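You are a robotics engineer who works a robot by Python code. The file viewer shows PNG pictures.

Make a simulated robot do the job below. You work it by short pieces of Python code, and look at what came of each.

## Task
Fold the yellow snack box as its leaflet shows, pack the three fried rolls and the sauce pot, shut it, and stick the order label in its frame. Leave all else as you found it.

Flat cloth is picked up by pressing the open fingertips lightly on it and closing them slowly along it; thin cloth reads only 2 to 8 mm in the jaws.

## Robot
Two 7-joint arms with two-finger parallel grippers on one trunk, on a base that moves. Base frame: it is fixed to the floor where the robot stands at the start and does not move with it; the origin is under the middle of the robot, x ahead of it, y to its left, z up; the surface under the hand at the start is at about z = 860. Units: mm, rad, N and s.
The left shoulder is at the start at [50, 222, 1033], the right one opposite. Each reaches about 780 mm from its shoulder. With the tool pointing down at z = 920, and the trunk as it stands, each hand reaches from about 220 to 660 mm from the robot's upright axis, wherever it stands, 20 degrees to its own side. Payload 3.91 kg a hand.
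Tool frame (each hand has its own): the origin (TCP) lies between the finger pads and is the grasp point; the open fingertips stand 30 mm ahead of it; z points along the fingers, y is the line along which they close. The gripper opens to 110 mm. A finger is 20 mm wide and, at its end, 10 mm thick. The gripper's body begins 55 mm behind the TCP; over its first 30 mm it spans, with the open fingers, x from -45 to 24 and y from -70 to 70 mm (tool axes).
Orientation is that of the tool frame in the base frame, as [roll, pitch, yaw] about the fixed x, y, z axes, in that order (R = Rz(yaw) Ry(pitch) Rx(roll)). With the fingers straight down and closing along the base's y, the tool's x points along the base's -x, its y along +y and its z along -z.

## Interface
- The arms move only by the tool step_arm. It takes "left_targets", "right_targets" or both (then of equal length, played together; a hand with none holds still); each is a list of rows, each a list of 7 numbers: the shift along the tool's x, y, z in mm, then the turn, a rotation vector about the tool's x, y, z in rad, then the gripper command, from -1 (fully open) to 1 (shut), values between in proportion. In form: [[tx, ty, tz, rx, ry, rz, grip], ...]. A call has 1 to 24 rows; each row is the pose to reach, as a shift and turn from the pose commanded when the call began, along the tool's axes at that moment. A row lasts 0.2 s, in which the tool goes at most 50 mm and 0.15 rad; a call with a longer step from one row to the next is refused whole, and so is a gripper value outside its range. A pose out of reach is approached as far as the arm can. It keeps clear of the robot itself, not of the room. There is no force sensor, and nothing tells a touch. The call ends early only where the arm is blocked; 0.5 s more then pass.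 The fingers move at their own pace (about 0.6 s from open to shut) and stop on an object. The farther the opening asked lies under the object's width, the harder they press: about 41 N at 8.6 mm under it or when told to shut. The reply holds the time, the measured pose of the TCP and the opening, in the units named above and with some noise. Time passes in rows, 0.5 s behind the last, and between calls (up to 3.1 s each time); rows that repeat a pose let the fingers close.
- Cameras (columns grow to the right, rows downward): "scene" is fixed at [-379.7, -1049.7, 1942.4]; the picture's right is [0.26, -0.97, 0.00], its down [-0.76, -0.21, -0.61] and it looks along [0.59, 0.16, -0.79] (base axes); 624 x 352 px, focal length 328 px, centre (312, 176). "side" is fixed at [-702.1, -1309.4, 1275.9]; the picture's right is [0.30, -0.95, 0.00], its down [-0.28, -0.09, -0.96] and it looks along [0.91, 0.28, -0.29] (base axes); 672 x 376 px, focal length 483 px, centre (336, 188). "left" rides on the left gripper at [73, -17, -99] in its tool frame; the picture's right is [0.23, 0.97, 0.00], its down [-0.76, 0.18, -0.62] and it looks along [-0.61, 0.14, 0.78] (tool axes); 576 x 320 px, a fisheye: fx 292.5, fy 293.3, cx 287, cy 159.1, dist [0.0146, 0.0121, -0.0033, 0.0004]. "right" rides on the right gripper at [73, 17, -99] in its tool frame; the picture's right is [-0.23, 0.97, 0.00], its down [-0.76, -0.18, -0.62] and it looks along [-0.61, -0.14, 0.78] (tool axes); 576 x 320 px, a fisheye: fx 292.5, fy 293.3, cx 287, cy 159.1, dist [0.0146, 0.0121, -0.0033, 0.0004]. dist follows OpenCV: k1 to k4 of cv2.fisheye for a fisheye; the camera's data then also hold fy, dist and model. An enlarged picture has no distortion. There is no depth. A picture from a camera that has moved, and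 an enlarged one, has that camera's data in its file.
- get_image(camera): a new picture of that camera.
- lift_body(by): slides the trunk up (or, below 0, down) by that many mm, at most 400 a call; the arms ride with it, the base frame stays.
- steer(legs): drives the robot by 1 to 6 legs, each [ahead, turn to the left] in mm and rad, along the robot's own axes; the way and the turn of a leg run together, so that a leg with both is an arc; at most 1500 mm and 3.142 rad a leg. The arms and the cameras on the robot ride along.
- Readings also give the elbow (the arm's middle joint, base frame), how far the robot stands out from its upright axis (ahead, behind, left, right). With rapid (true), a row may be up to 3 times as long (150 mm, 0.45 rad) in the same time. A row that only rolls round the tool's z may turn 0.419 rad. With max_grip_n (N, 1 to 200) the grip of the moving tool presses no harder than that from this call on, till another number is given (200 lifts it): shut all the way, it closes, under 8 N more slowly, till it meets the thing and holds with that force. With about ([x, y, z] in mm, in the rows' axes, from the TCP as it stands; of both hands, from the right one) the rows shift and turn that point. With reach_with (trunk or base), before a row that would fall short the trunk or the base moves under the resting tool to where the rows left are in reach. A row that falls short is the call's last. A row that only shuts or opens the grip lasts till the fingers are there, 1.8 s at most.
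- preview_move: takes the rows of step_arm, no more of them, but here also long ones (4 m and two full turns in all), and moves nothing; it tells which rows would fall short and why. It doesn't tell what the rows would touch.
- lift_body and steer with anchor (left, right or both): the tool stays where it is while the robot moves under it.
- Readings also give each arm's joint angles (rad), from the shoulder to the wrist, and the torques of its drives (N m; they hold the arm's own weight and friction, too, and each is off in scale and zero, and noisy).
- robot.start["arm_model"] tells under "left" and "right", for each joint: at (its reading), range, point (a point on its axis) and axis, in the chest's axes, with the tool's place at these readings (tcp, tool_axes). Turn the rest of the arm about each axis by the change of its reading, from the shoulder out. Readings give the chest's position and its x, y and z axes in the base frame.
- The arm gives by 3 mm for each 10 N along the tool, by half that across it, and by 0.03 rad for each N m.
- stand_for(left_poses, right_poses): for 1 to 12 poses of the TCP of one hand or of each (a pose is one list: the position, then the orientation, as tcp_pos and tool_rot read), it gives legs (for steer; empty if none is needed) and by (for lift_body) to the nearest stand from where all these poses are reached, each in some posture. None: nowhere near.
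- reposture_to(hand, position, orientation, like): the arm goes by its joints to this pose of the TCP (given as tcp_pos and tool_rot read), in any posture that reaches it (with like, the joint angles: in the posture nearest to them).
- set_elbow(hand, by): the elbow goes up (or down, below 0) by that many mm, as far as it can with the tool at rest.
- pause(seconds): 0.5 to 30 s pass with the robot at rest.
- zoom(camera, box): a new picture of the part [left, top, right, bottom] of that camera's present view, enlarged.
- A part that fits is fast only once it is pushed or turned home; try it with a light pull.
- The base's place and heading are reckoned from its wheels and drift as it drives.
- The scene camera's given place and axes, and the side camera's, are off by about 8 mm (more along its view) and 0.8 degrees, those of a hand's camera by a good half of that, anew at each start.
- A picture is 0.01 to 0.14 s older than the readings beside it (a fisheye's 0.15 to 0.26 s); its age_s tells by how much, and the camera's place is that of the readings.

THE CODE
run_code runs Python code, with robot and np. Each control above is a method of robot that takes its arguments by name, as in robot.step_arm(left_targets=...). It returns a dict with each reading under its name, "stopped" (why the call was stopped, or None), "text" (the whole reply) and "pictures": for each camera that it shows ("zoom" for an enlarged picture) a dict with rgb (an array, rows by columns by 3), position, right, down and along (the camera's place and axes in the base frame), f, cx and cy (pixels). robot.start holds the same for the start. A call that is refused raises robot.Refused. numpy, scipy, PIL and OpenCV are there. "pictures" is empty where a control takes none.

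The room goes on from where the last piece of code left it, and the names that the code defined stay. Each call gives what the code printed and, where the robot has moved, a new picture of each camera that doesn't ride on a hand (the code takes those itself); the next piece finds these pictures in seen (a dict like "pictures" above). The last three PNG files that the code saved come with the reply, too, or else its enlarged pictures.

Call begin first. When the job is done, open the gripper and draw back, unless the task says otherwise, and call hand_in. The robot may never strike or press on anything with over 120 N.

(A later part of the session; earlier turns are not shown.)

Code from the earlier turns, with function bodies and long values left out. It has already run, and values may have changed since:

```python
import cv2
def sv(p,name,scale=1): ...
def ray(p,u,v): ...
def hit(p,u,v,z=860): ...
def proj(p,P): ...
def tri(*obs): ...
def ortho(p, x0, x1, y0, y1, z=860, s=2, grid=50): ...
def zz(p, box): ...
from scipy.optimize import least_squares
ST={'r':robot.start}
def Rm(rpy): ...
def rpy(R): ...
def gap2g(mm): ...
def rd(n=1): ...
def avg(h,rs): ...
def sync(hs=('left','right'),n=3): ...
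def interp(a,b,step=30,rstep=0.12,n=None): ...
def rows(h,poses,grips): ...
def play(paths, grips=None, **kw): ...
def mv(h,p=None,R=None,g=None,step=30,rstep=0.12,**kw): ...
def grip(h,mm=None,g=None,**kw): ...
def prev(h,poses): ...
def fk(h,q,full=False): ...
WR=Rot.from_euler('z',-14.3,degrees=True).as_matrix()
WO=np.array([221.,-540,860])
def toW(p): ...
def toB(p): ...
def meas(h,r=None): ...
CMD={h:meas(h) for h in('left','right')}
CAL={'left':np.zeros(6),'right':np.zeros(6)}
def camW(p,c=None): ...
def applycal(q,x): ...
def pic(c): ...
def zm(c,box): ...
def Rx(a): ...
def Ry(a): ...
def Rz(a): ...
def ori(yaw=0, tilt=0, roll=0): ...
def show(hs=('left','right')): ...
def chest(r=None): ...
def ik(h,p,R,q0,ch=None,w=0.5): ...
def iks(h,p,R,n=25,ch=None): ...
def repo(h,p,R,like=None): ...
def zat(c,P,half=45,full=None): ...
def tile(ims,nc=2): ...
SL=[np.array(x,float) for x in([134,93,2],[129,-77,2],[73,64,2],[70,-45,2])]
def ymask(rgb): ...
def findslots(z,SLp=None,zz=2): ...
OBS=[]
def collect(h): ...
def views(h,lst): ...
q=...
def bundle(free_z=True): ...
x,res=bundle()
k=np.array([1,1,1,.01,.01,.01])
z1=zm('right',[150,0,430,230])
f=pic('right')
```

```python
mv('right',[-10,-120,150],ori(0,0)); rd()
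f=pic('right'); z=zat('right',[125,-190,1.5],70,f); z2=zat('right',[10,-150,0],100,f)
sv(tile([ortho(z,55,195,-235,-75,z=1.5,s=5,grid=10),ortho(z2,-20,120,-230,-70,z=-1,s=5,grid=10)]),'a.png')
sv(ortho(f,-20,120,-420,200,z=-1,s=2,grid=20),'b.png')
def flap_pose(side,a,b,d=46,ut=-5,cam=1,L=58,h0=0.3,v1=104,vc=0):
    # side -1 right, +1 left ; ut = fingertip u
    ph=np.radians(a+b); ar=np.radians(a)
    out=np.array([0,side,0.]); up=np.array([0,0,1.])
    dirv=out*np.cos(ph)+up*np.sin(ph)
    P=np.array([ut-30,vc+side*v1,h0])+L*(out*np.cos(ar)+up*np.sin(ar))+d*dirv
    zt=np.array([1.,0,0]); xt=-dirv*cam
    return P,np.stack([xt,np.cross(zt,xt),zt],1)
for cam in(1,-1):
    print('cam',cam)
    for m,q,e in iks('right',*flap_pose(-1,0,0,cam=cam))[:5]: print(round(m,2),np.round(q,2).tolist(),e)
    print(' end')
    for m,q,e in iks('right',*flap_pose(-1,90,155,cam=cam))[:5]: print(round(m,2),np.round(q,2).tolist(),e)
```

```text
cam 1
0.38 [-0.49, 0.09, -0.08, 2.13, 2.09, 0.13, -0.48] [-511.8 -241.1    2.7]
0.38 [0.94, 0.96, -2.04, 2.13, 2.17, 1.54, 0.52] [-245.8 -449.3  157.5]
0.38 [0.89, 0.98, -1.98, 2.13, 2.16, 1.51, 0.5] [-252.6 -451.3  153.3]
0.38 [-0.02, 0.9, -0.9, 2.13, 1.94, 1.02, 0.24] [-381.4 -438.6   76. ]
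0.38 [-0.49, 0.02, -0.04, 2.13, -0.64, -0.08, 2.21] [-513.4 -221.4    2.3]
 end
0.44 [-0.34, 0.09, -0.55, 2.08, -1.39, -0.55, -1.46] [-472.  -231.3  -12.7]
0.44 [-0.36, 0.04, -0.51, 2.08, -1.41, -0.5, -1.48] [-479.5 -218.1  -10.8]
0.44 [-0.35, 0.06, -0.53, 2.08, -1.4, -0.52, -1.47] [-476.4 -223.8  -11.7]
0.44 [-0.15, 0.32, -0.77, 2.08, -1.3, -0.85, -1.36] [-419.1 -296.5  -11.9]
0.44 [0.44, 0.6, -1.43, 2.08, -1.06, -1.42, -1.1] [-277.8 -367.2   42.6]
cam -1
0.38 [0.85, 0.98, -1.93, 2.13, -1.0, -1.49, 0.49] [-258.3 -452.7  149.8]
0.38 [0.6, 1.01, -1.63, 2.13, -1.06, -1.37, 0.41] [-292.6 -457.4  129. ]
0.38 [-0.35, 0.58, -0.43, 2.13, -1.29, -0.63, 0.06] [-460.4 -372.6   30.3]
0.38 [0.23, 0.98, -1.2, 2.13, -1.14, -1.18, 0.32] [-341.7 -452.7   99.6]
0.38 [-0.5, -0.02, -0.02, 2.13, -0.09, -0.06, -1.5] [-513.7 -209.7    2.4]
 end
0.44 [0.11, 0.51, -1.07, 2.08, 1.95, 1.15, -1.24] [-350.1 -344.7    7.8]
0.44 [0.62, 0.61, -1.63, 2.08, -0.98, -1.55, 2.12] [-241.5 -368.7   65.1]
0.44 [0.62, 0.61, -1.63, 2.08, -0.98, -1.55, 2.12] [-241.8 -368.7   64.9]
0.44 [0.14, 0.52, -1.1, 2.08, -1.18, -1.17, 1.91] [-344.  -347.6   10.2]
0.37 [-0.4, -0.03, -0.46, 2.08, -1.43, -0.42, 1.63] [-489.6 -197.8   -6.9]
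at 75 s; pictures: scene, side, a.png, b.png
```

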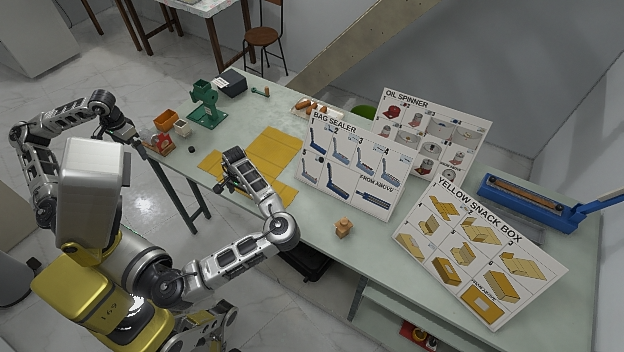

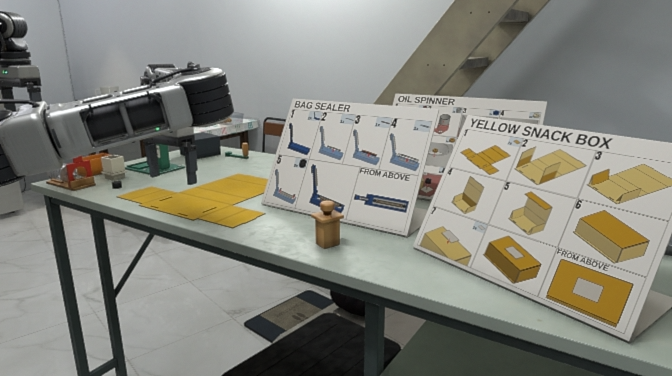

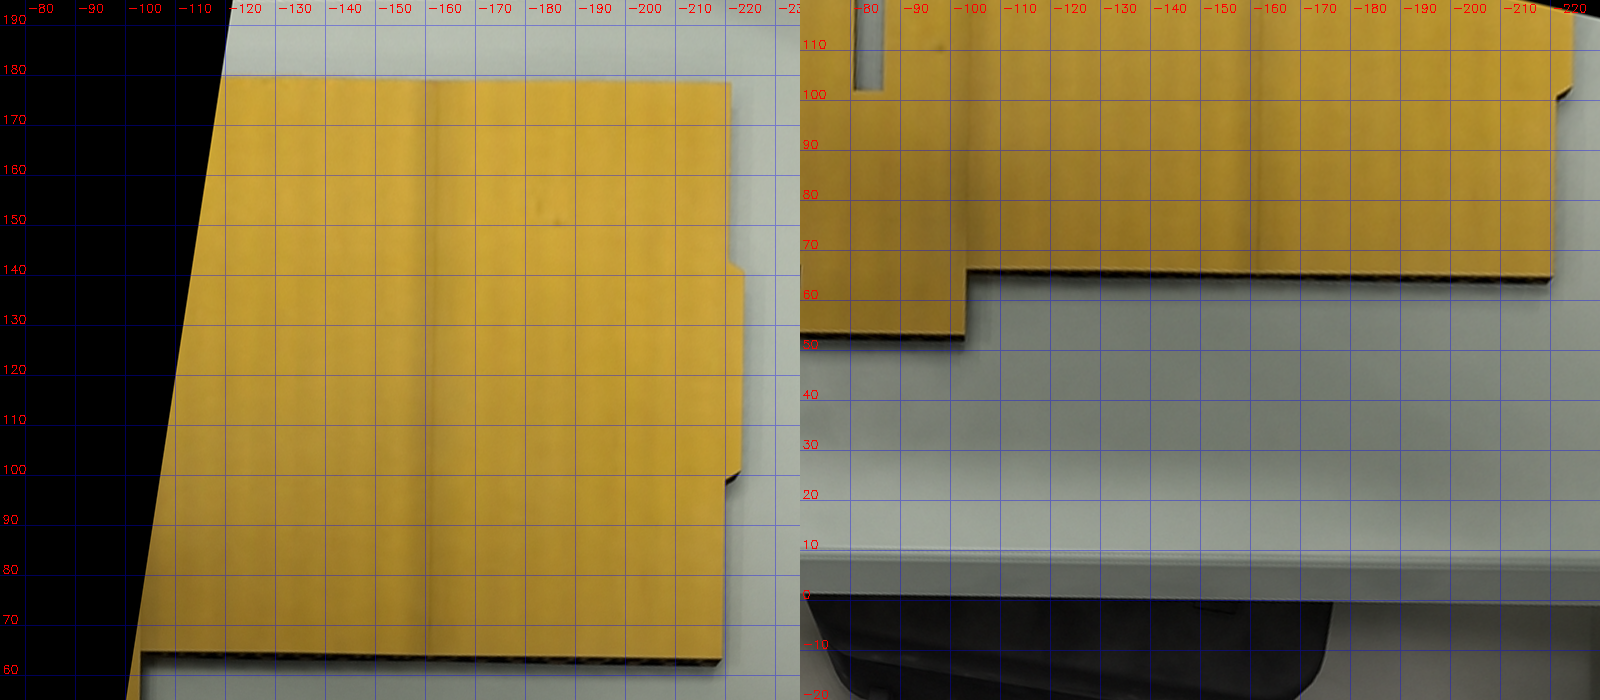

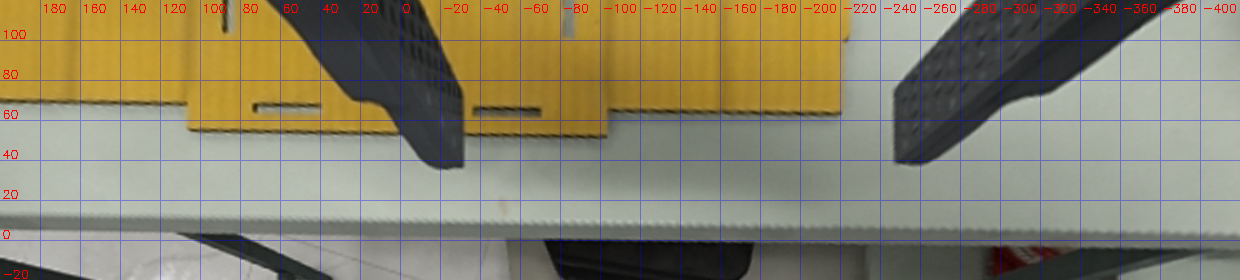

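```python
def reframe(o,yaw):
    global WR,WO
    Rr=Rz(yaw); o=np.array(o,float); WO=WO+WR@o; WR=WR@Rr
    for h in CMD: CMD[h]=(Rr.T@(CMD[h][0]-o),Rr.T@CMD[h][1])
reframe([10,2.5,0],-0.75)
mv('right',[-120,-260,170],ori(0,0))
p,R=flap_pose(-1,0,0,cam=-1,ut=-110); p=p+[0,-10,60]
for m,q,e in iks('right',p,R)[:6]: print(round(m,2),np.round(q,2).tolist(),e)
print(prev('right',interp(CMD['right'],(p,R),n=10)))
mv('left',[140,45,120],ori(0,0),g=gap2g(40)); mv('left',[140,45,45]); rd(); show(); print(ST['r']['left_joint torques'])
sv(pic('left'),'a.png',2); sv(zm('side',[100,120,290,230]),'b.png',2)
```

```text
right hand would fall short: row 3, 4, 5, 6, 7, 8, 9, 10 (row 3: joint 4 at its end (1 is at the shoulder); short by 9.0 mm and 0.14 rad; another posture of the arm reaches the last pose; with reach_with the robot looks for a place from which the rows are in reach)
left p [142.3  44.8  45.1] err [ 2.3 -0.2  0.1] rot err [0.1 0.2 0.1] gap 40.2 q [1.55, -0.06, -1.71, 0.55, -1.47, 1.49, -2.54] elb [-107.9  187.4  260.5]
right p [-120.9 -261.1  170.6] err [-0.9 -1.1  0.6] rot err [-0.1  0.1  0.3] gap 110.1 q [1.95, 1.23, -1.63, 2.23, -1.29, 1.73, -2.12] elb [-285.5 -492.4  310.5]
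t 81.2 chest [-450.4   -1.7  268.9] head 0.3 out [640.0, 293.0, 293.0, 558.0] stopped None
[12.17, 1.08, 2.03, -0.61, -0.03, 0.04, 0.1]
at 81 s; pictures: scene, side, a.png, b.png
```

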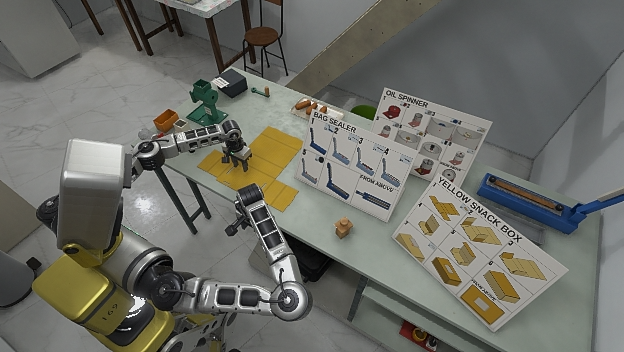

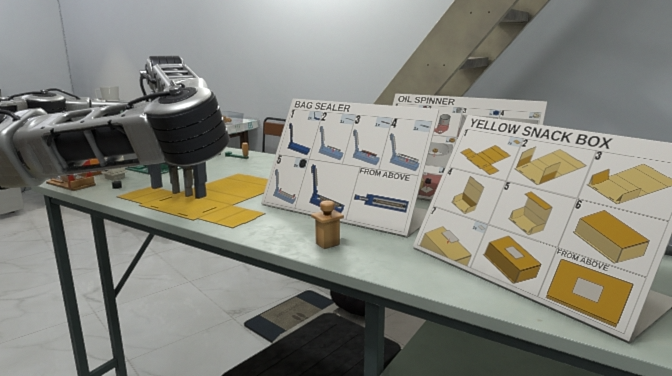

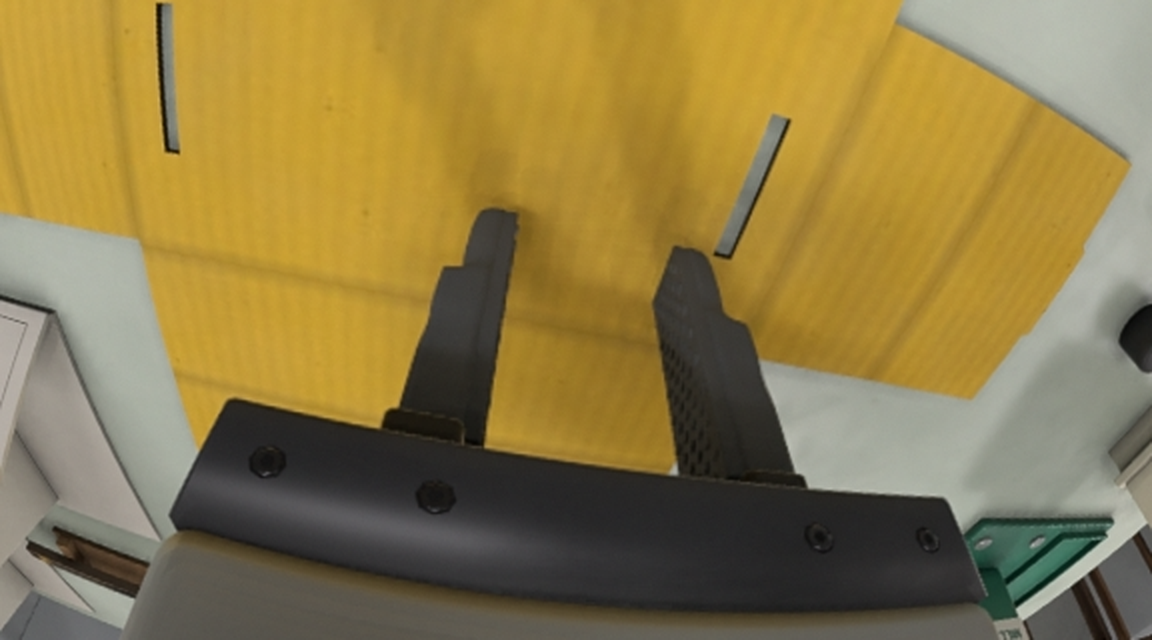

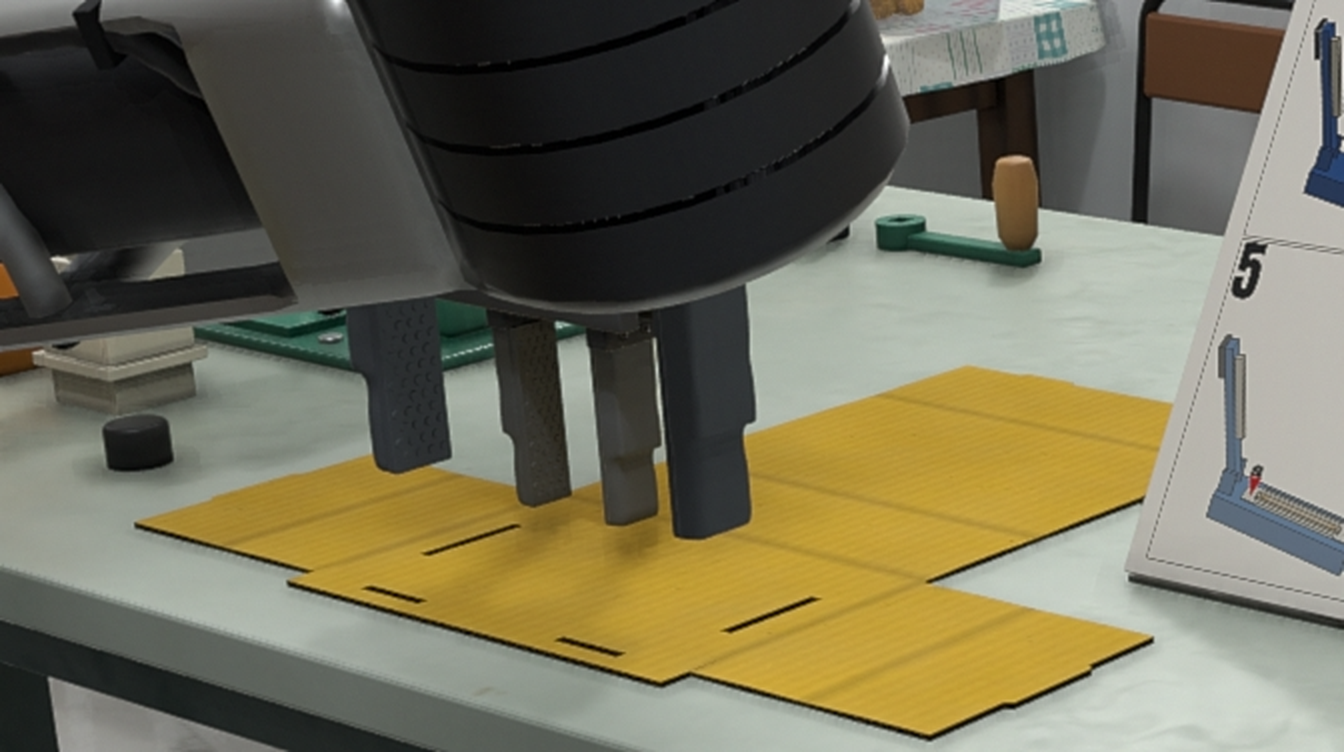

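```python
for z in [38,35,33,32,31,30,29,28]:
    mv('left',[140,45,z]); p,_=meas('left'); print(z,p,ST['r']['left_joint torques'])
sv(zm('side',[150,160,240,212]),'b.png',1.5)
```

```text
38 [139.8  44.4  37.5] [12.27, -0.16, 2.01, -0.99, -0.07, -0.02, 0.07]
35 [141.1  44.9  35.1] [11.95, -0.15, 2.02, -1.08, -0.08, -0.03, 0.07]
33 [140.4  44.   33.4] [11.64, -0.16, 2.01, -1.08, -0.07, -0.07, 0.05]
32 [140.4  43.9  33. ] [10.99, -0.09, 1.87, -1.06, -0.08, -0.12, 0.02]
31 [140.3  43.9  33. ] [10.21, -0.04, 1.75, -1.04, -0.1, -0.21, 0.03]
30 [140.3  43.9  32.9] [9.64, -0.17, 1.34, -0.91, -0.13, -0.27, 0.05]
29 [140.3  43.9  32.9] [8.85, -0.36, 1.03, -0.88, -0.13, -0.32, 0.06]
28 [140.3  43.9  32.9] [8.42, -0.26, 1.05, -0.81, -0.15, -0.4, 0.04]
at 84 s; pictures: scene, side, b.png
```

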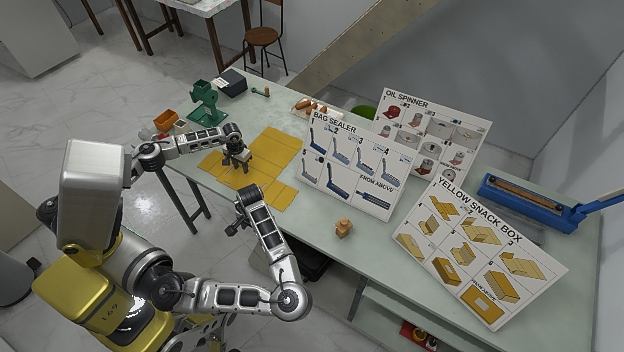

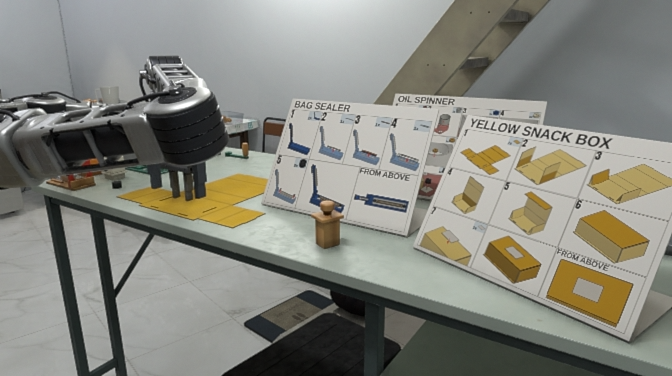

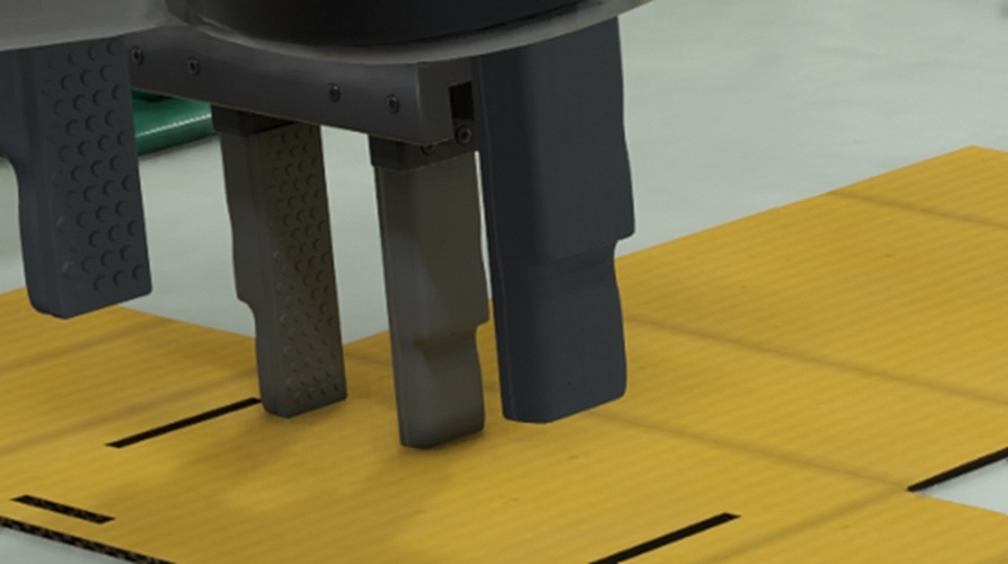

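```python
def bundle2():
    def f(x,raw=False):
        c={'left':x[:6],'right':x[6:12]}; P=np.c_[x[12:20].reshape(4,2),np.full(4,x[20])]; res=[]
        for h,z,k,u,v,t in OBS:
            z2=applycal(z,c[h]*np.array([1,1,1,.01,.01,.01])); o,d=ray(z2,u,v); e=P[k]-o; e=e-d*(e@d); res+= [e@z2['right'],e@z2['down']]
        if raw: return np.array(res).reshape(-1,2)
        return np.r_[np.array(res)/0.8,x[:3]/4,x[3:6]/0.8,x[6:9]/4,x[9:12]/0.8,(x[20]-3)/0.3]
    s=least_squares(f,x); print(f(s.x,True).std(0),np.round(s.x,2).tolist()); return s.x
x2=bundle2(); CAL['left']=x2[:6]*k; CAL['right']=x2[6:12]*k
mv('left',[140,45,29.5]); mv('left',[110,45,29.5],step=6); rd(); show(['left']); print(ST['r']['left_joint torques'])
sv(ortho(pic('left'),-60,220,-240,240,z=3,s=2.5,grid=20),'a.png')
```

```text
[0.6 0.5] [-3.53, -6.31, -4.49, -0.05, -0.63, -0.85, 1.86, 1.94, 3.04, -0.13, -0.21, 0.1, 126.71, 85.35, 124.22, -83.38, 66.32, 56.54, 64.77, -52.56, 2.73]
left p [111.1  44.4  32.7] err [ 1.1 -0.6  3.2] rot err [-0.1 -0.1  0.3] gap 40.2 q [1.55, 0.09, -1.72, 0.89, -1.49, 1.44, -2.35] elb [-107.4  233.1  259.2]
t 86.5 chest [-449.1   -1.2  268.7] head 0.3 out [610.0, 293.0, 296.0, 558.0] stopped None
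[8.54, 0.06, 1.82, 0.48, 0.27, 0.4, 0.1]
at 86 s; pictures: scene, side, a.png
```

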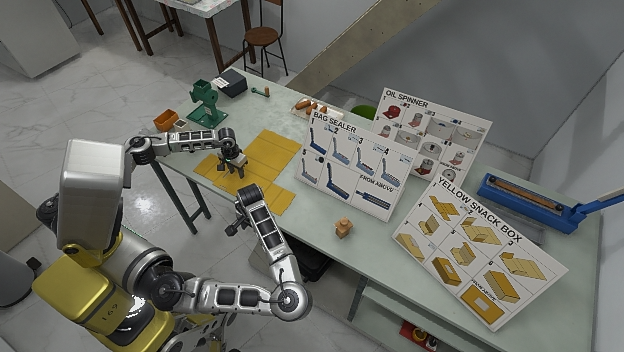

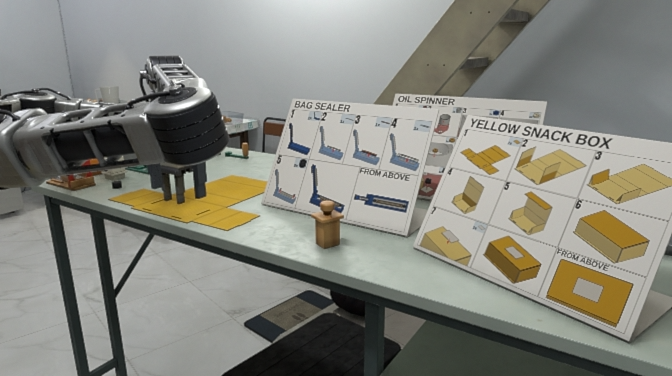

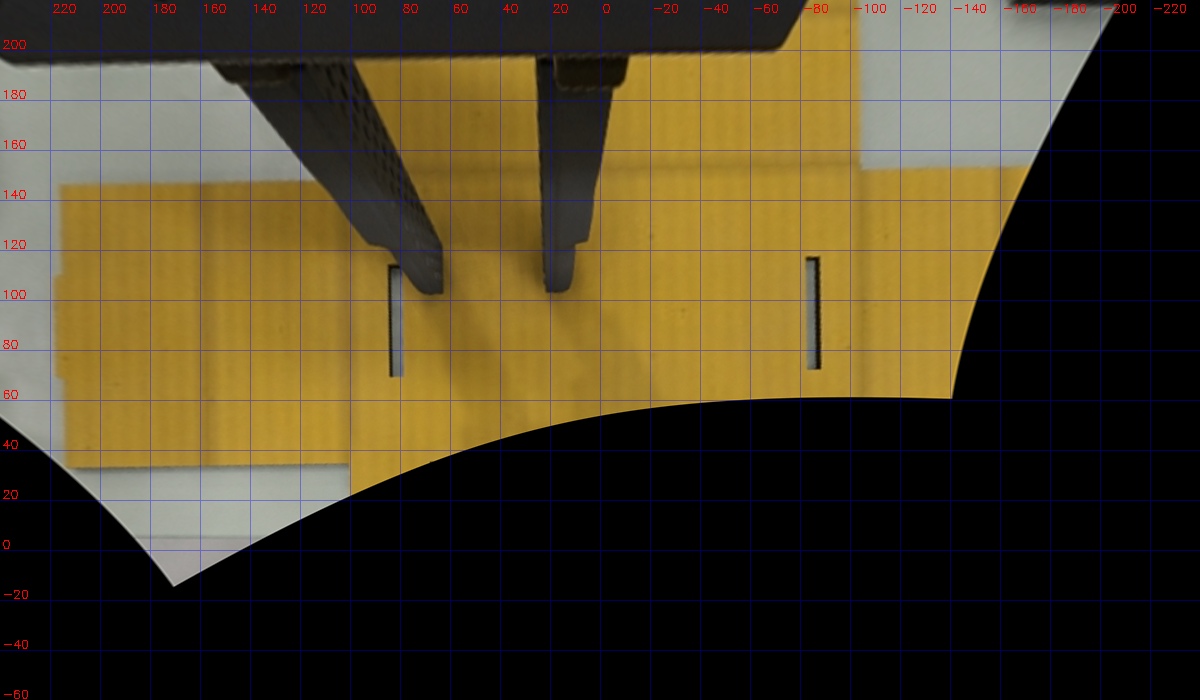

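```python
mv('left',[110,45,29]); mv('left',[46,45,29],ori(-0.8,0),step=6); mv('left',[46,45,45],step=8); mv('left',[-70,20,170],ori(0,0),g=-1); rd(); show(['left'])
def boxfit(h,guess,zz=3,half=55):
    # guess: (u0,v0,yaw) of base front-edge centre
    M=np.array([[70.5,84.4],[70.5,-84.4],[10.6,54.6],[10.6,-54.6]])
    def T(g): return M@Rz(g[2])[:2,:2].T+g[:2]
    S_=[np.r_[s,zz] for s in T(np.array(guess,float))]; f=pic(h); got={}
    for k,s in enumerate(S_):
        u,v=proj(f,s)[0]
        if k in got or not(10<u<566 and 5<v<250): continue
        for o in findslots(zat(h,s,half,f),S_,zz): got.setdefault(o[0],o)
    ks=sorted(got); P=np.array([got[k][3:5] for k in ks])
    if len(ks)<2: print('few slots',got); return None
    s=least_squares(lambda g:(T(g)[ks]-P).ravel(),guess); print('box',np.round(s.x,2).tolist(),'slots',ks,'res',s.fun); return s.x
BX=boxfit('left',[-42,0,0])
sv(ortho(pic('left'),-70,220,-240,240,z=3,s=2.5,grid=20),'a.png')
```

```text
left p [-70.4  19.2 170.4] err [-0.4 -0.8  0.4] rot err [ 0.1 -0.1  0.2] gap 110.0 q [1.85, 0.33, -1.59, 1.78, -1.3, 1.58, -1.7] elb [-125.5  303.2  350. ]
t 92.3 chest [-451.6   -0.4  272.6] head 0.3 out [425.0, 293.0, 349.0, 558.0] stopped None
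box [-29.64, -4.76, 2.1] slots [0, 2, 3] res [ 0.2  0.3 -0.1  0.1 -0.1 -0.4]
at 92 s; pictures: scene, side, a.png
```

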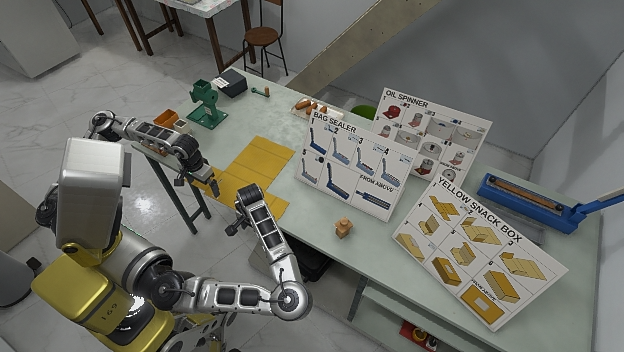

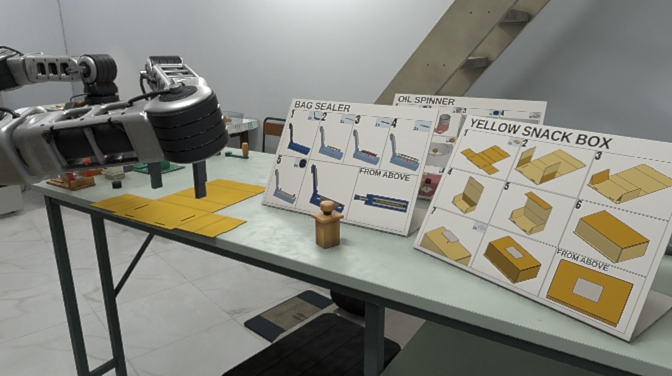

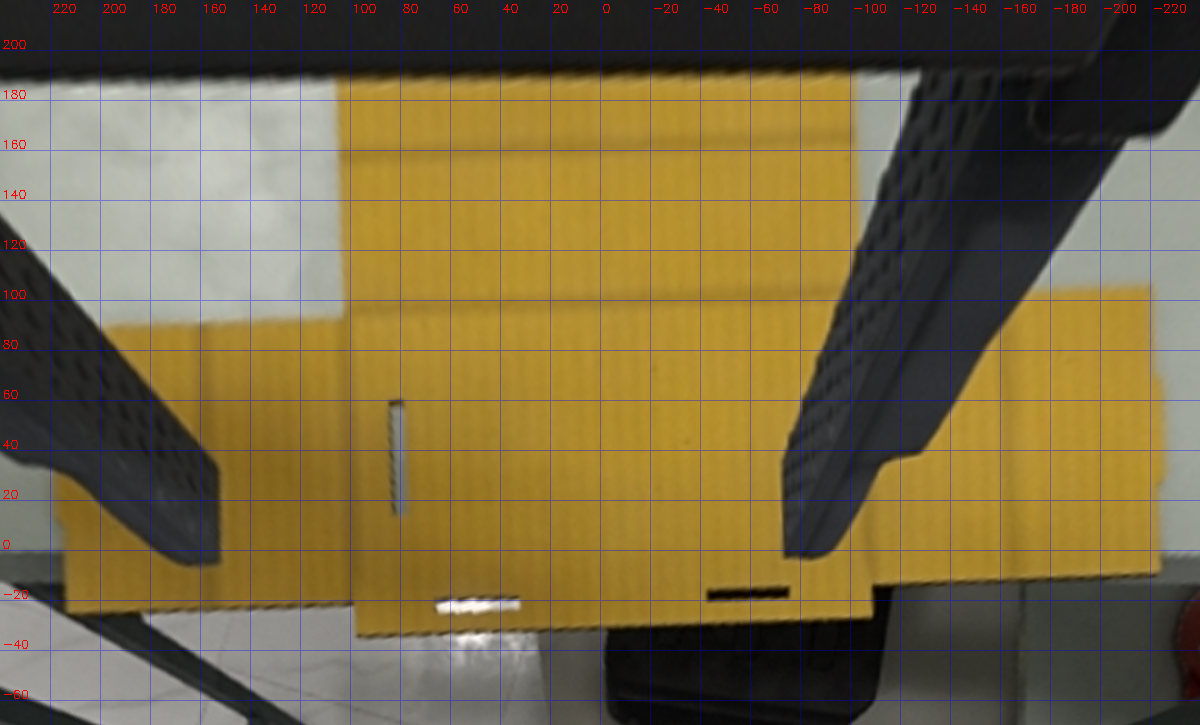

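```python
mv('left',[65,0,60],ori(2,0)); mv('left',[65,0,38]); mv('left',[65,0,28.5],step=3); mv('left',[48,2,28.5],ori(-0.5,0),step=3); mv('left',[48,2,45],step=8); mv('left',[-70,0,170],ori(0,0)); rd()
BX=boxfit('left',[-44,-2,0])
def drawpts(z,Ps,col=(255,0,0),closed=False):
    im=z['rgb'] if z.get('_own') else z['rgb'].copy(); z['rgb']=im; z['_own']=True
    uv=proj(z,Ps); cv2.polylines(im,[np.round(uv*16).astype(np.int32)],closed,col,1,cv2.LINE_AA,4); return z
def fingerlines(z,h):
    p,R=meas(h); g=ST['r'][h+'_finger_gap']
    for s in(1,-1):
        y=s*g/2
        drawpts(z,[p+R@np.array(a) for a in([10,y,-20],[10,y,30],[-10,y,30],[-10,y,-20])]); drawpts(z,[p+R@np.array(a) for a in([10,y,30],[10,y+s*10,30],[10,y+s*10,0])],(0,255,0))
    return z
ims=[];FZ=[]
for h in('left','right'):
    for gmm in(110,20):
        grip(h,gmm); rd(); p,R=meas(h); g=ST['r'][h+'_finger_gap']
        for s in((1,-1) if gmm>50 else (0,)):
            z=zat(h,p+R@np.array([0,s*g/2,25]),50); FZ.append((h,dict(z),p,R,g)); ims.append(fingerlines(z,h))
    grip(h,110)
sv(tile(ims,3),'a.png')
```

```text
box [-41.35, -0.31, 0.92] slots [0, 1, 2, 3] res [-0.  -0.  -0.1  0.1  0.   0.1  0.1 -0.1]
at 107 s; pictures: scene, side, a.png
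```

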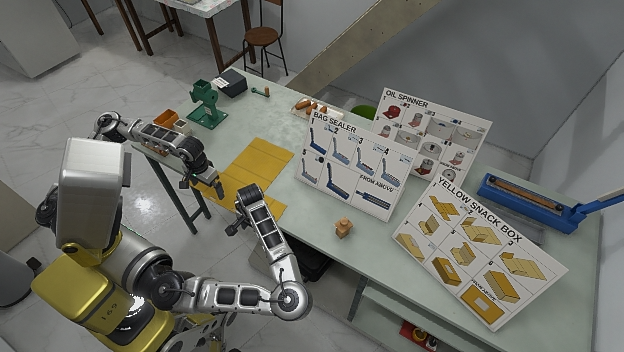

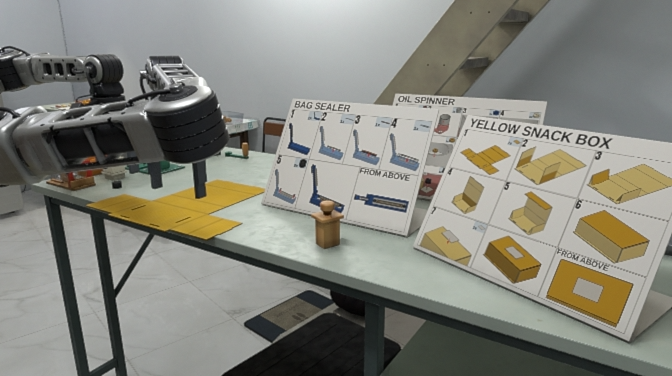

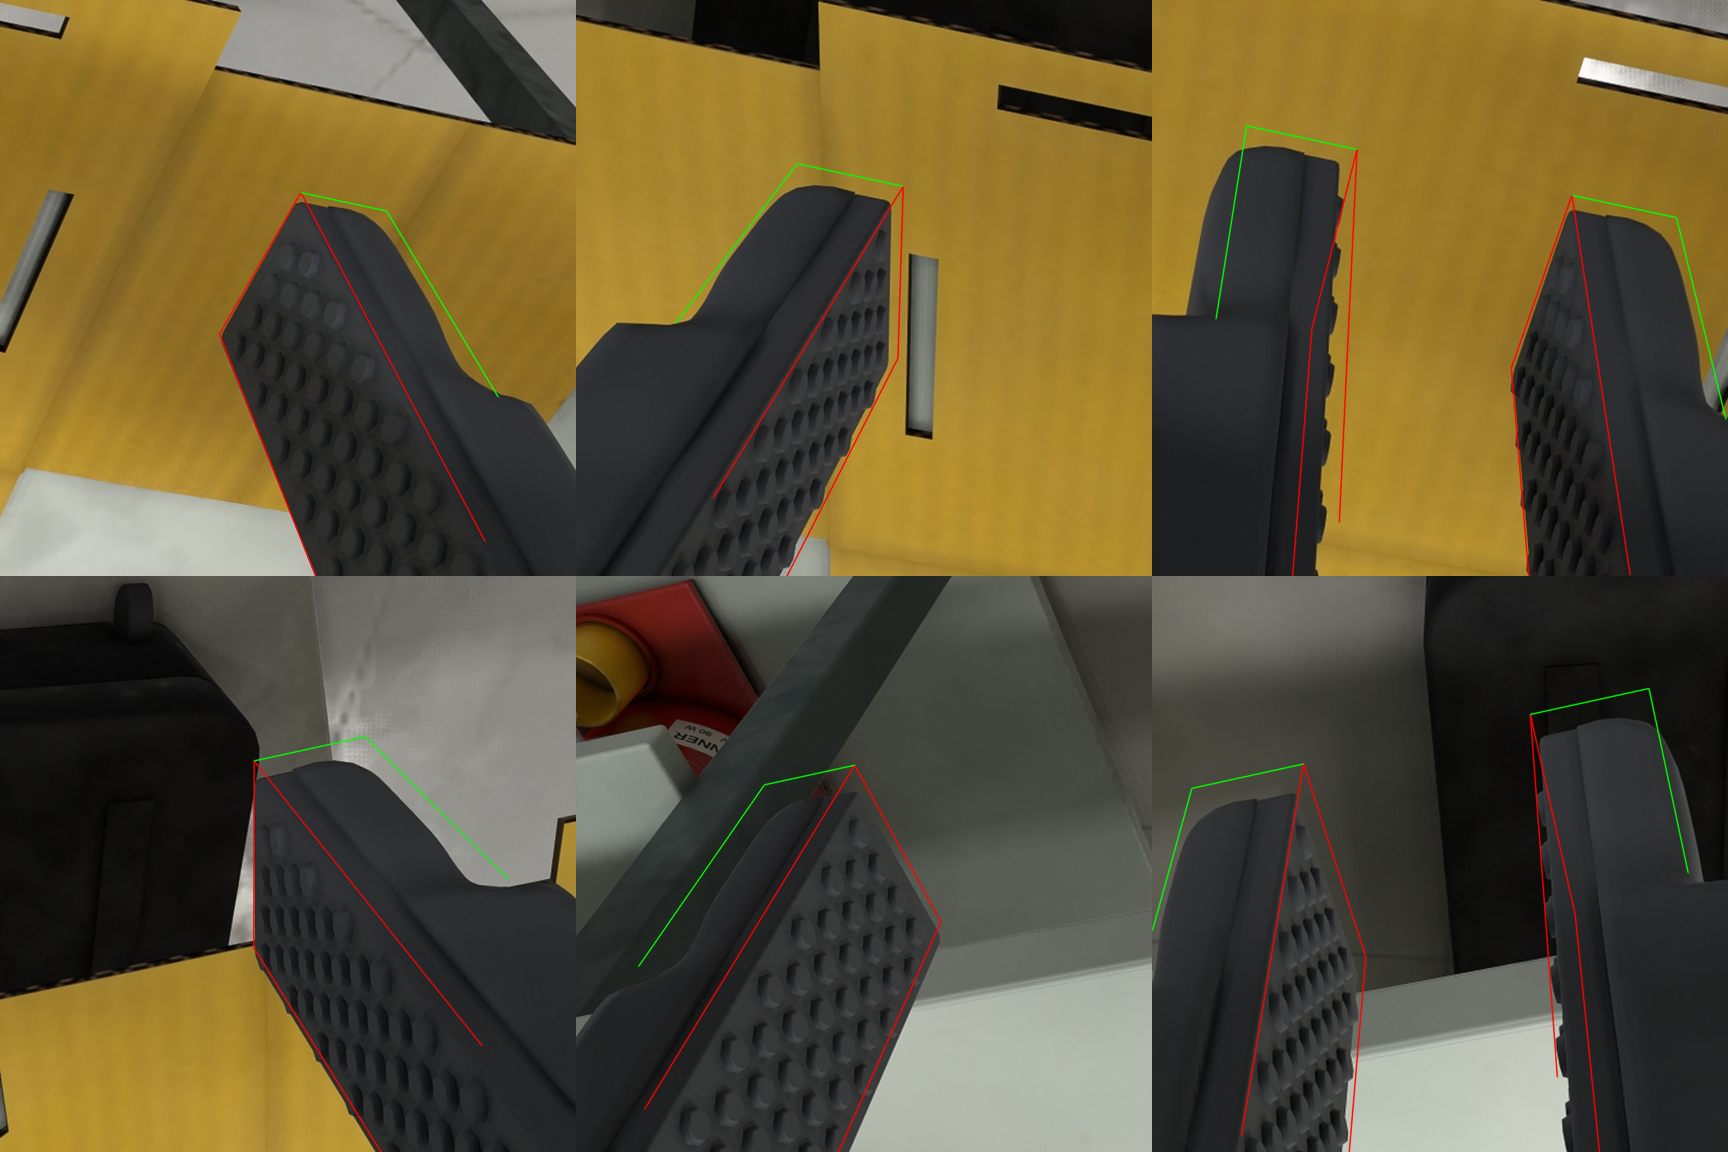

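```python
FO=[(0,1,1,297,203),(0,1,-1,221,336),(1,-1,1,314,205),(1,-1,-1,313,366),(2,-1,1,186,163),(2,1,1,419,211),(2,1,-1,361,377),
(3,1,1,256,204),(3,1,-1,256,379),(4,-1,1,279,217),(4,-1,-1,364,362),(5,-1,1,143,218),(5,-1,-1,205,396),(5,1,1,389,161)]
def f3(x,raw=False):
    c={'left':x[:6],'right':x[6:12]}; P=np.c_[x[12:20].reshape(4,2),np.full(4,x[20])]; res=[]; r2=[]
    for h,z,kk,u,v,t in OBS:
        z2=applycal(z,c[h]*k); o,d=ray(z2,u,v); e=P[kk]-o; e=e-d*(e@d); res+= [e@z2['right'],e@z2['down']]
    for i,s,sx,u,v in FO:
        h,z,p,R,g=FZ[i]; z2=applycal(z,c[h]*k); o,d=ray(z2,u,v); e=p+R@np.array([sx*x[21],s*(g/2+x[22]),x[23]])-o; e=e-d*(e@d); r2+=[e@z2['right'],e@z2['down']]
    if raw: return np.array(res).reshape(-1,2),np.array(r2).reshape(-1,2)
    return np.r_[np.array(res)/1.0,np.array(r2)/0.4,x[:3]/4,x[3:6]/0.8,x[6:9]/4,x[9:12]/0.8,(x[20]-3)/0.3,(x[21]-9.6)/.5,(x[22]-.5)/.5,(x[23]-29.6)/.4]
s=least_squares(f3,np.r_[x2,9.6,.5,29.6]); a,b=f3(s.x,True); print(a.std(0),b.std(0),np.round(s.x,2).tolist())
CAL['left']=s.x[:6]*k; CAL['right']=s.x[6:12]*k
BX=boxfit('left',BX)
# planning with the trunk 100 higher
cp,cR=chest()
for dz,du in((100,0),(60,-40),(100,-40)):
  ch=(cp+[du,0,dz],cR); print('dz,du',dz,du)
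  p,R=flap_pose(-1,0,0,cam=-1,ut=-70)
  for m,q,e in iks('right',p,R,12,ch)[:3]: print(round(m,2),np.round(q,2).tolist(),e)
  for m,q,e in iks('left',[55,45,30],ori(0,0),12,ch)[:2]: print('L',round(m,2),np.round(q,2).tolist(),e)
sv(np.zeros((8,8,3)),'z.png')
```

```text
[0.6 0.6] [0.1 0.1] [-2.54, -7.32, -6.08, -0.4, -0.95, -0.32, 2.0, 0.06, 1.08, -0.69, -0.41, 0.72, 127.17, 85.72, 123.51, -83.94, 66.17, 57.08, 63.88, -52.55, 2.63, 9.57, 0.81, 29.28]
box [-41.7, 0.22, 0.53] slots [0, 1, 2, 3] res [-0.3 -0.6 -0.2  0.5  0.2 -0.2  0.3  0.3]
dz,du 100 0
0.68 [0.09, 0.85, -1.32, 1.84, -1.42, -1.3, 0.55] [-370.8 -433.2  161.9]
0.68 [-0.28, 0.7, -0.83, 1.84, -1.64, -0.99, 0.54] [-446.7 -405.4  141.1]
0.58 [-0.57, 0.28, -0.28, 1.84, -2.23, -0.51, 0.8] [-535.8 -301.2  119.7]
L 0.6 [1.23, 0.2, -1.54, 1.14, -1.86, 1.4, -2.19] [-125.3  263.7  275. ]
L 0.58 [1.4, 0.18, -1.84, 1.14, -1.61, 1.23, -2.16] [-113.4  258.7  316.5]
dz,du 60 -40
0.57 [0.46, 0.91, -1.63, 1.94, -1.18, -1.4, 0.51] [-346.6 -445.3  154.8]
0.57 [0.17, 0.89, -1.26, 1.94, -1.29, -1.22, 0.45] [-394.3 -441.9  133.7]
0.57 [-0.24, 0.69, -0.71, 1.94, -1.49, -0.87, 0.37] [-478.  -404.    98.3]
L 0.51 [1.31, 0.11, -1.49, 0.94, -1.81, 1.46, -2.33] [-156.   238.7  256.7]
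L 0.51 [1.42, 0.11, -1.73, 0.94, -1.59, 1.34, -2.32] [-149.9  237.7  285. ]
dz,du 100 -40
0.74 [0.17, 0.82, -1.29, 1.78, -1.36, -1.22, 0.55] [-393.4 -426.5  158.3]
0.74 [-0.19, 0.66, -0.79, 1.78, -1.59, -0.91, 0.52] [-467.2 -395.3  130.3]
0.64 [-0.45, 0.24, -0.26, 1.78, -2.18, -0.43, 0.76] [-546.4 -291.9  103.2]
L 0.48 [1.24, 0.08, -1.49, 0.85, -1.85, 1.39, -2.37] [-161.5  227.4  276.9]
L 0.47 [1.33, 0.07, -1.72, 0.85, -1.64, 1.3, -2.36] [-154.7  226.8  299.8]
at 107 s; pictures: z.png
```

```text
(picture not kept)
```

```python
def lift(by,anchor=None):
    kw={'anchor':anchor} if anchor else {}
    r=robot.lift_body(by=by,**kw); ST['r']=r
    if r['stopped']: print(r['text'])
    for h in CMD:
        if anchor not in(h,'both'): CMD[h]=meas(h)
def jpath(h,q1,n=10):
    q0=np.array(ST['r'][h+'_joint angles']); cp,cR=chest()
    for t in np.linspace(0,1,n):
        p,R,pts=fk(h,q0+(np.array(q1)-q0)*t,True); print(cp+cR@(p+30*R[:,2]),'wrist',cp+cR@pts[5],'elb',cp+cR@pts[3])
mv('left',[-60,200,170]); lift(90)
p,R=flap_pose(-1,0,0,cam=-1,ut=-90); p=p+[0,-60,60]
qq,e=ik('right',p,R,[0.3,0.9,-1.5,1.84,-1.3,-1.3,0.55]); print(qq.round(2).tolist(),e); jpath('right',qq)
```

```text
[0.23, 1.19, -1.52, 2.14, -1.34, -1.41, 0.6] 0.0005915330921890645
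[-120.5 -260.   230.6] wrist [-119.6 -259.7  450.6] elb [-281.2 -493.9  401.1]
[-104.  -196.1  190.1] wrist [-105.7 -260.1  400.6] elb [-274.7 -493.3  380. ]
[ -89.8 -140.4  164.5] wrist [-100.8 -260.6  348.4] elb [-272.2 -492.8  358. ]
[-73.9 -99.8 149.7] wrist [-105.3 -261.3  295.7] elb [-273.8 -492.3  335.6]
[-55.9 -78.9 140.1] wrist [-119.2 -262.1  244.2] elb [-279.7 -491.8  313.7]
[-38.5 -80.5 130. ] wrist [-142.2 -263.   195.6] elb [-289.5 -491.5  293. ]
[ -27.1 -104.1  116. ] wrist [-173.9 -264.1  151.5] elb [-303.1 -491.1  274.4]
[ -28.4 -147.    97.3] wrist [-213.2 -265.3  113.3] elb [-320.1 -490.9  258.4]
[ -48.2 -203.9   76.9] wrist [-259.  -266.6   82.6] elb [-339.9 -490.6  245.8]
[ -90.  -268.    60.3] wrist [-310.  -268.    60.3] elb [-361.9 -490.4  236.9]
at 110 s; pictures: scene, side
```

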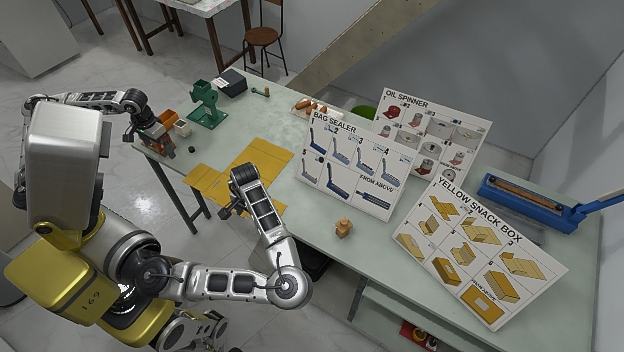

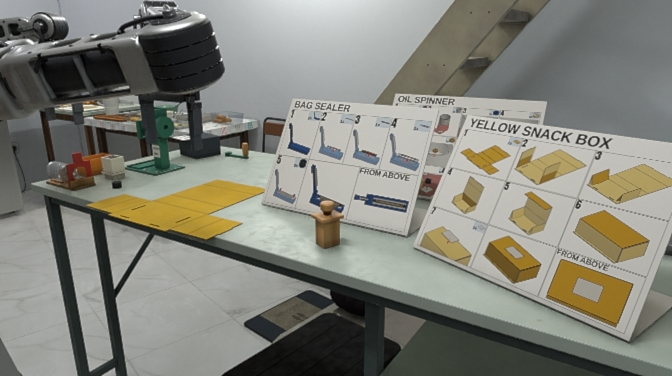

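```python
grip('right',24); repo('right',p,R,like=qq)
def B2W(p,R=None,bx=None):
    bx=BX if bx is None else bx; Rr=Rz(bx[2]); q=Rr@np.array(p,float)+[bx[0],bx[1],0]
    return q if R is None else (q,Rr@R)
def W2B(p,bx=None):
    bx=BX if bx is None else bx; return Rz(bx[2]).T@(np.array(p,float)-[bx[0],bx[1],0])
def fp(side,a,b,d=44,ut=35,cam=1,h0=1.5,L=58):
    return B2W(*flap_pose(side,a,b,d=d,ut=ut,cam=cam,h0=h0,L=L))
mv('left',[55,45,90],ori(0,0),g=gap2g(36)); mv('left',[55,45,38]); mv('left',[55,45,26],step=3)
mv('right',*fp(-1,0,0,ut=-5,cam=-1)); rd(); show()
f=pic('right'); z=zat('right',B2W([13,-206,2]),70,f); sv(tile([f,fingerlines(z,'right')]),'a.png',1.3)
sv(zm('side',[130,170,270,250]),'b.png',1.5)
path=[fp(-1,a,0,cam=-1) for a in np.arange(0,116,5)]
print(prev('right',path))
```

```text
left p [55.6 44.5 32.7] err [ 0.6 -0.5  6.7] rot err [0.1 0.  0. ] gap 35.5 q [1.39, 0.19, -1.77, 1.16, -1.64, 1.29, -2.16] elb [-114.1  259.8  305.6]
right p [ -73.2 -205.2    1.8] err [1.6 0.9 0.3] rot err [ 0.1 -0.2  0.3] gap 23.8 q [0.26, 0.87, -1.45, 1.84, -1.32, -1.32, 0.55] elb [-337.7 -434.5  162.5]
t 122.4 chest [-451.2   -1.   361.3] head 0.3 out [553.0, 293.0, 327.0, 500.0] stopped None
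every row is in reach
at 122 s; pictures: scene, side, a.png, b.png
```

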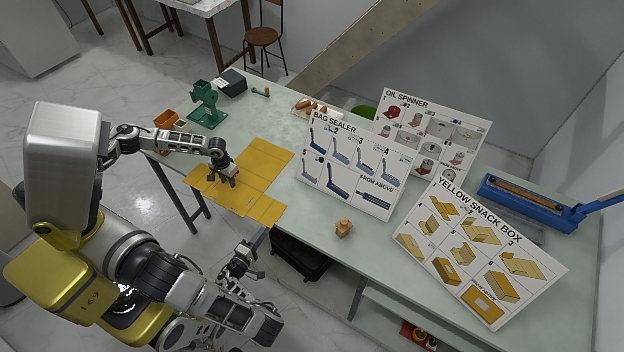

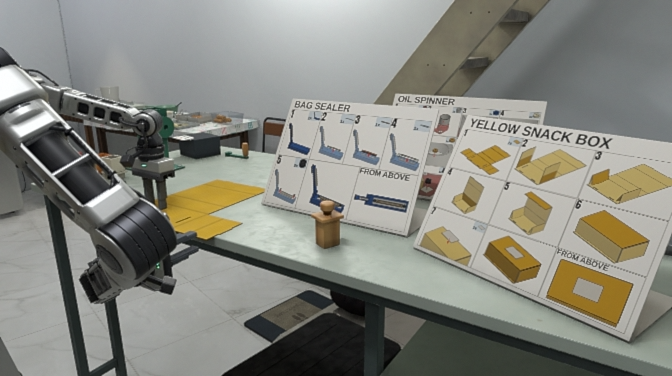

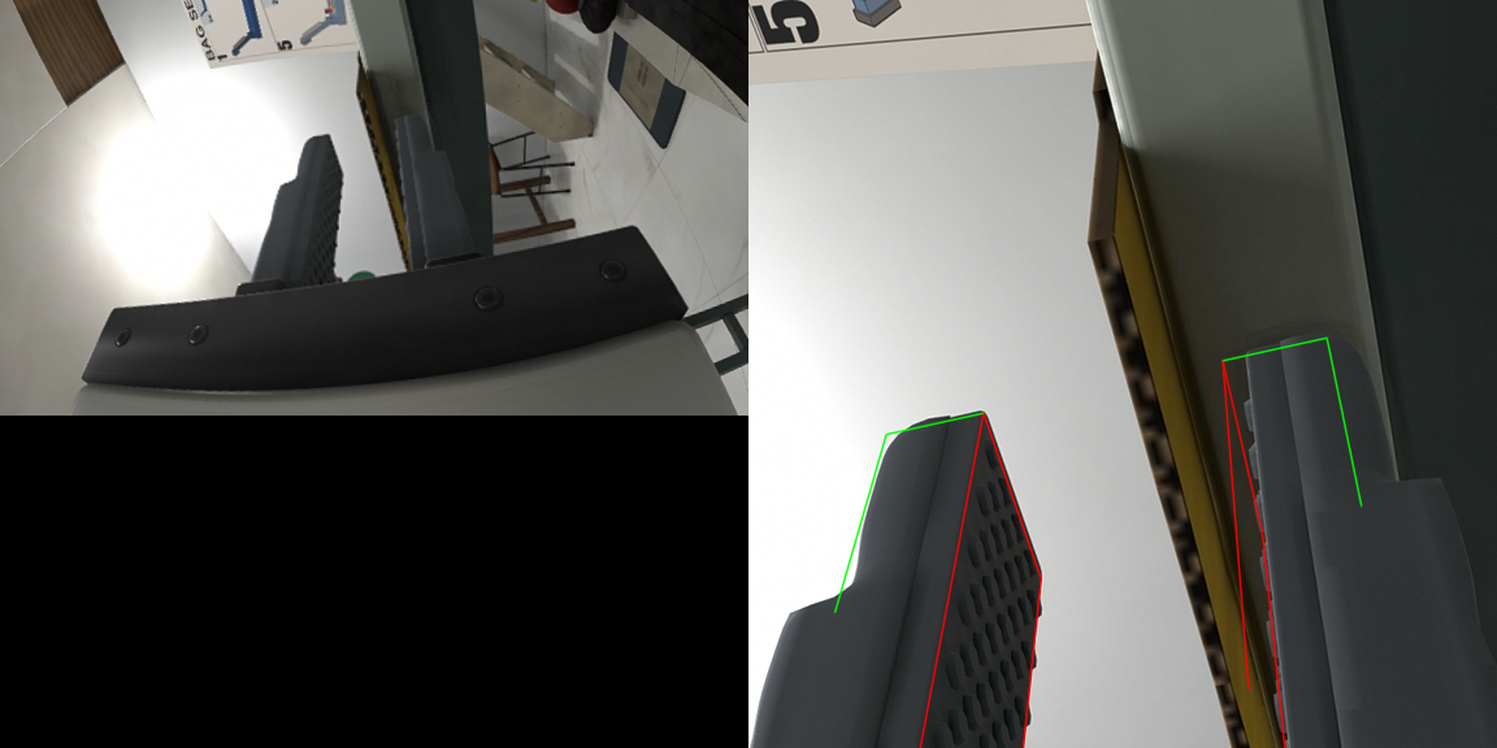

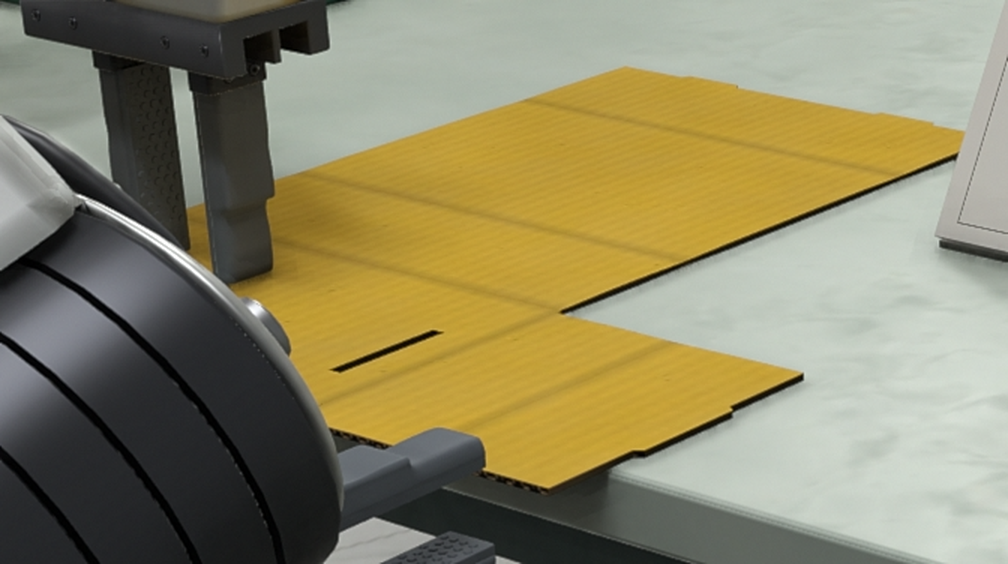

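```python
mv('right',*fp(-1,0,0,ut=32,cam=-1),step=10); grip('right',g=1,max_grip_n=10); show(['right']); T0=np.array(ST['r']['right_joint torques']); print(T0)
play({'right':[fp(-1,a,0,ut=32,cam=-1) for a in np.arange(2.5,31,2.5)]}); rd(); show(); print(ST['r']['right_joint torques'])
sv(tile([pic('right'),pic('left')]),'a.png',1.3)
sv(zm('scene',[200,150,300,230]),'b.png',1.5)
```

```text
right p [ -37.3 -205.7    1.3] err [ 0.5  0.1 -0.2] rot err [ 0.1 -0.2  0.4] gap 2.2 q [0.32, 0.83, -1.41, 1.78, -1.27, -1.24, 0.56] elb [-323.7 -428.4  156.2]
t 125.9 chest [-451.5   -0.9  361.3] head 0.3 out [553.0, 293.0, 327.0, 495.0] stopped None
[ 4.5  3.3  2.   1.6 -0.1 -0.2 -0. ]
left p [56.  44.4 32.7] err [ 1.  -0.6  6.7] rot err [ 0.  -0.2 -0.1] gap 35.5 q [1.39, 0.19, -1.77, 1.16, -1.65, 1.28, -2.15] elb [-112.2  264.3  306.3]
right p [ -36.4 -191.9   50.5] err [ 1.5  0.2 -2. ] rot err [-0.1 -0.  -0.1] gap 2.2 q [0.39, 0.88, -1.43, 1.97, -1.16, -1.28, -0.12] elb [-313.5 -439.8  176.5]
t 129.4 chest [-451.1   -1.3  361.6] head 0.3 out [553.0, 293.0, 328.0, 503.0] stopped None
[5.78, 2.55, 2.73, 3.17, -0.81, -0.12, -0.01]
at 129 s; pictures: scene, side, a.png, b.png
```

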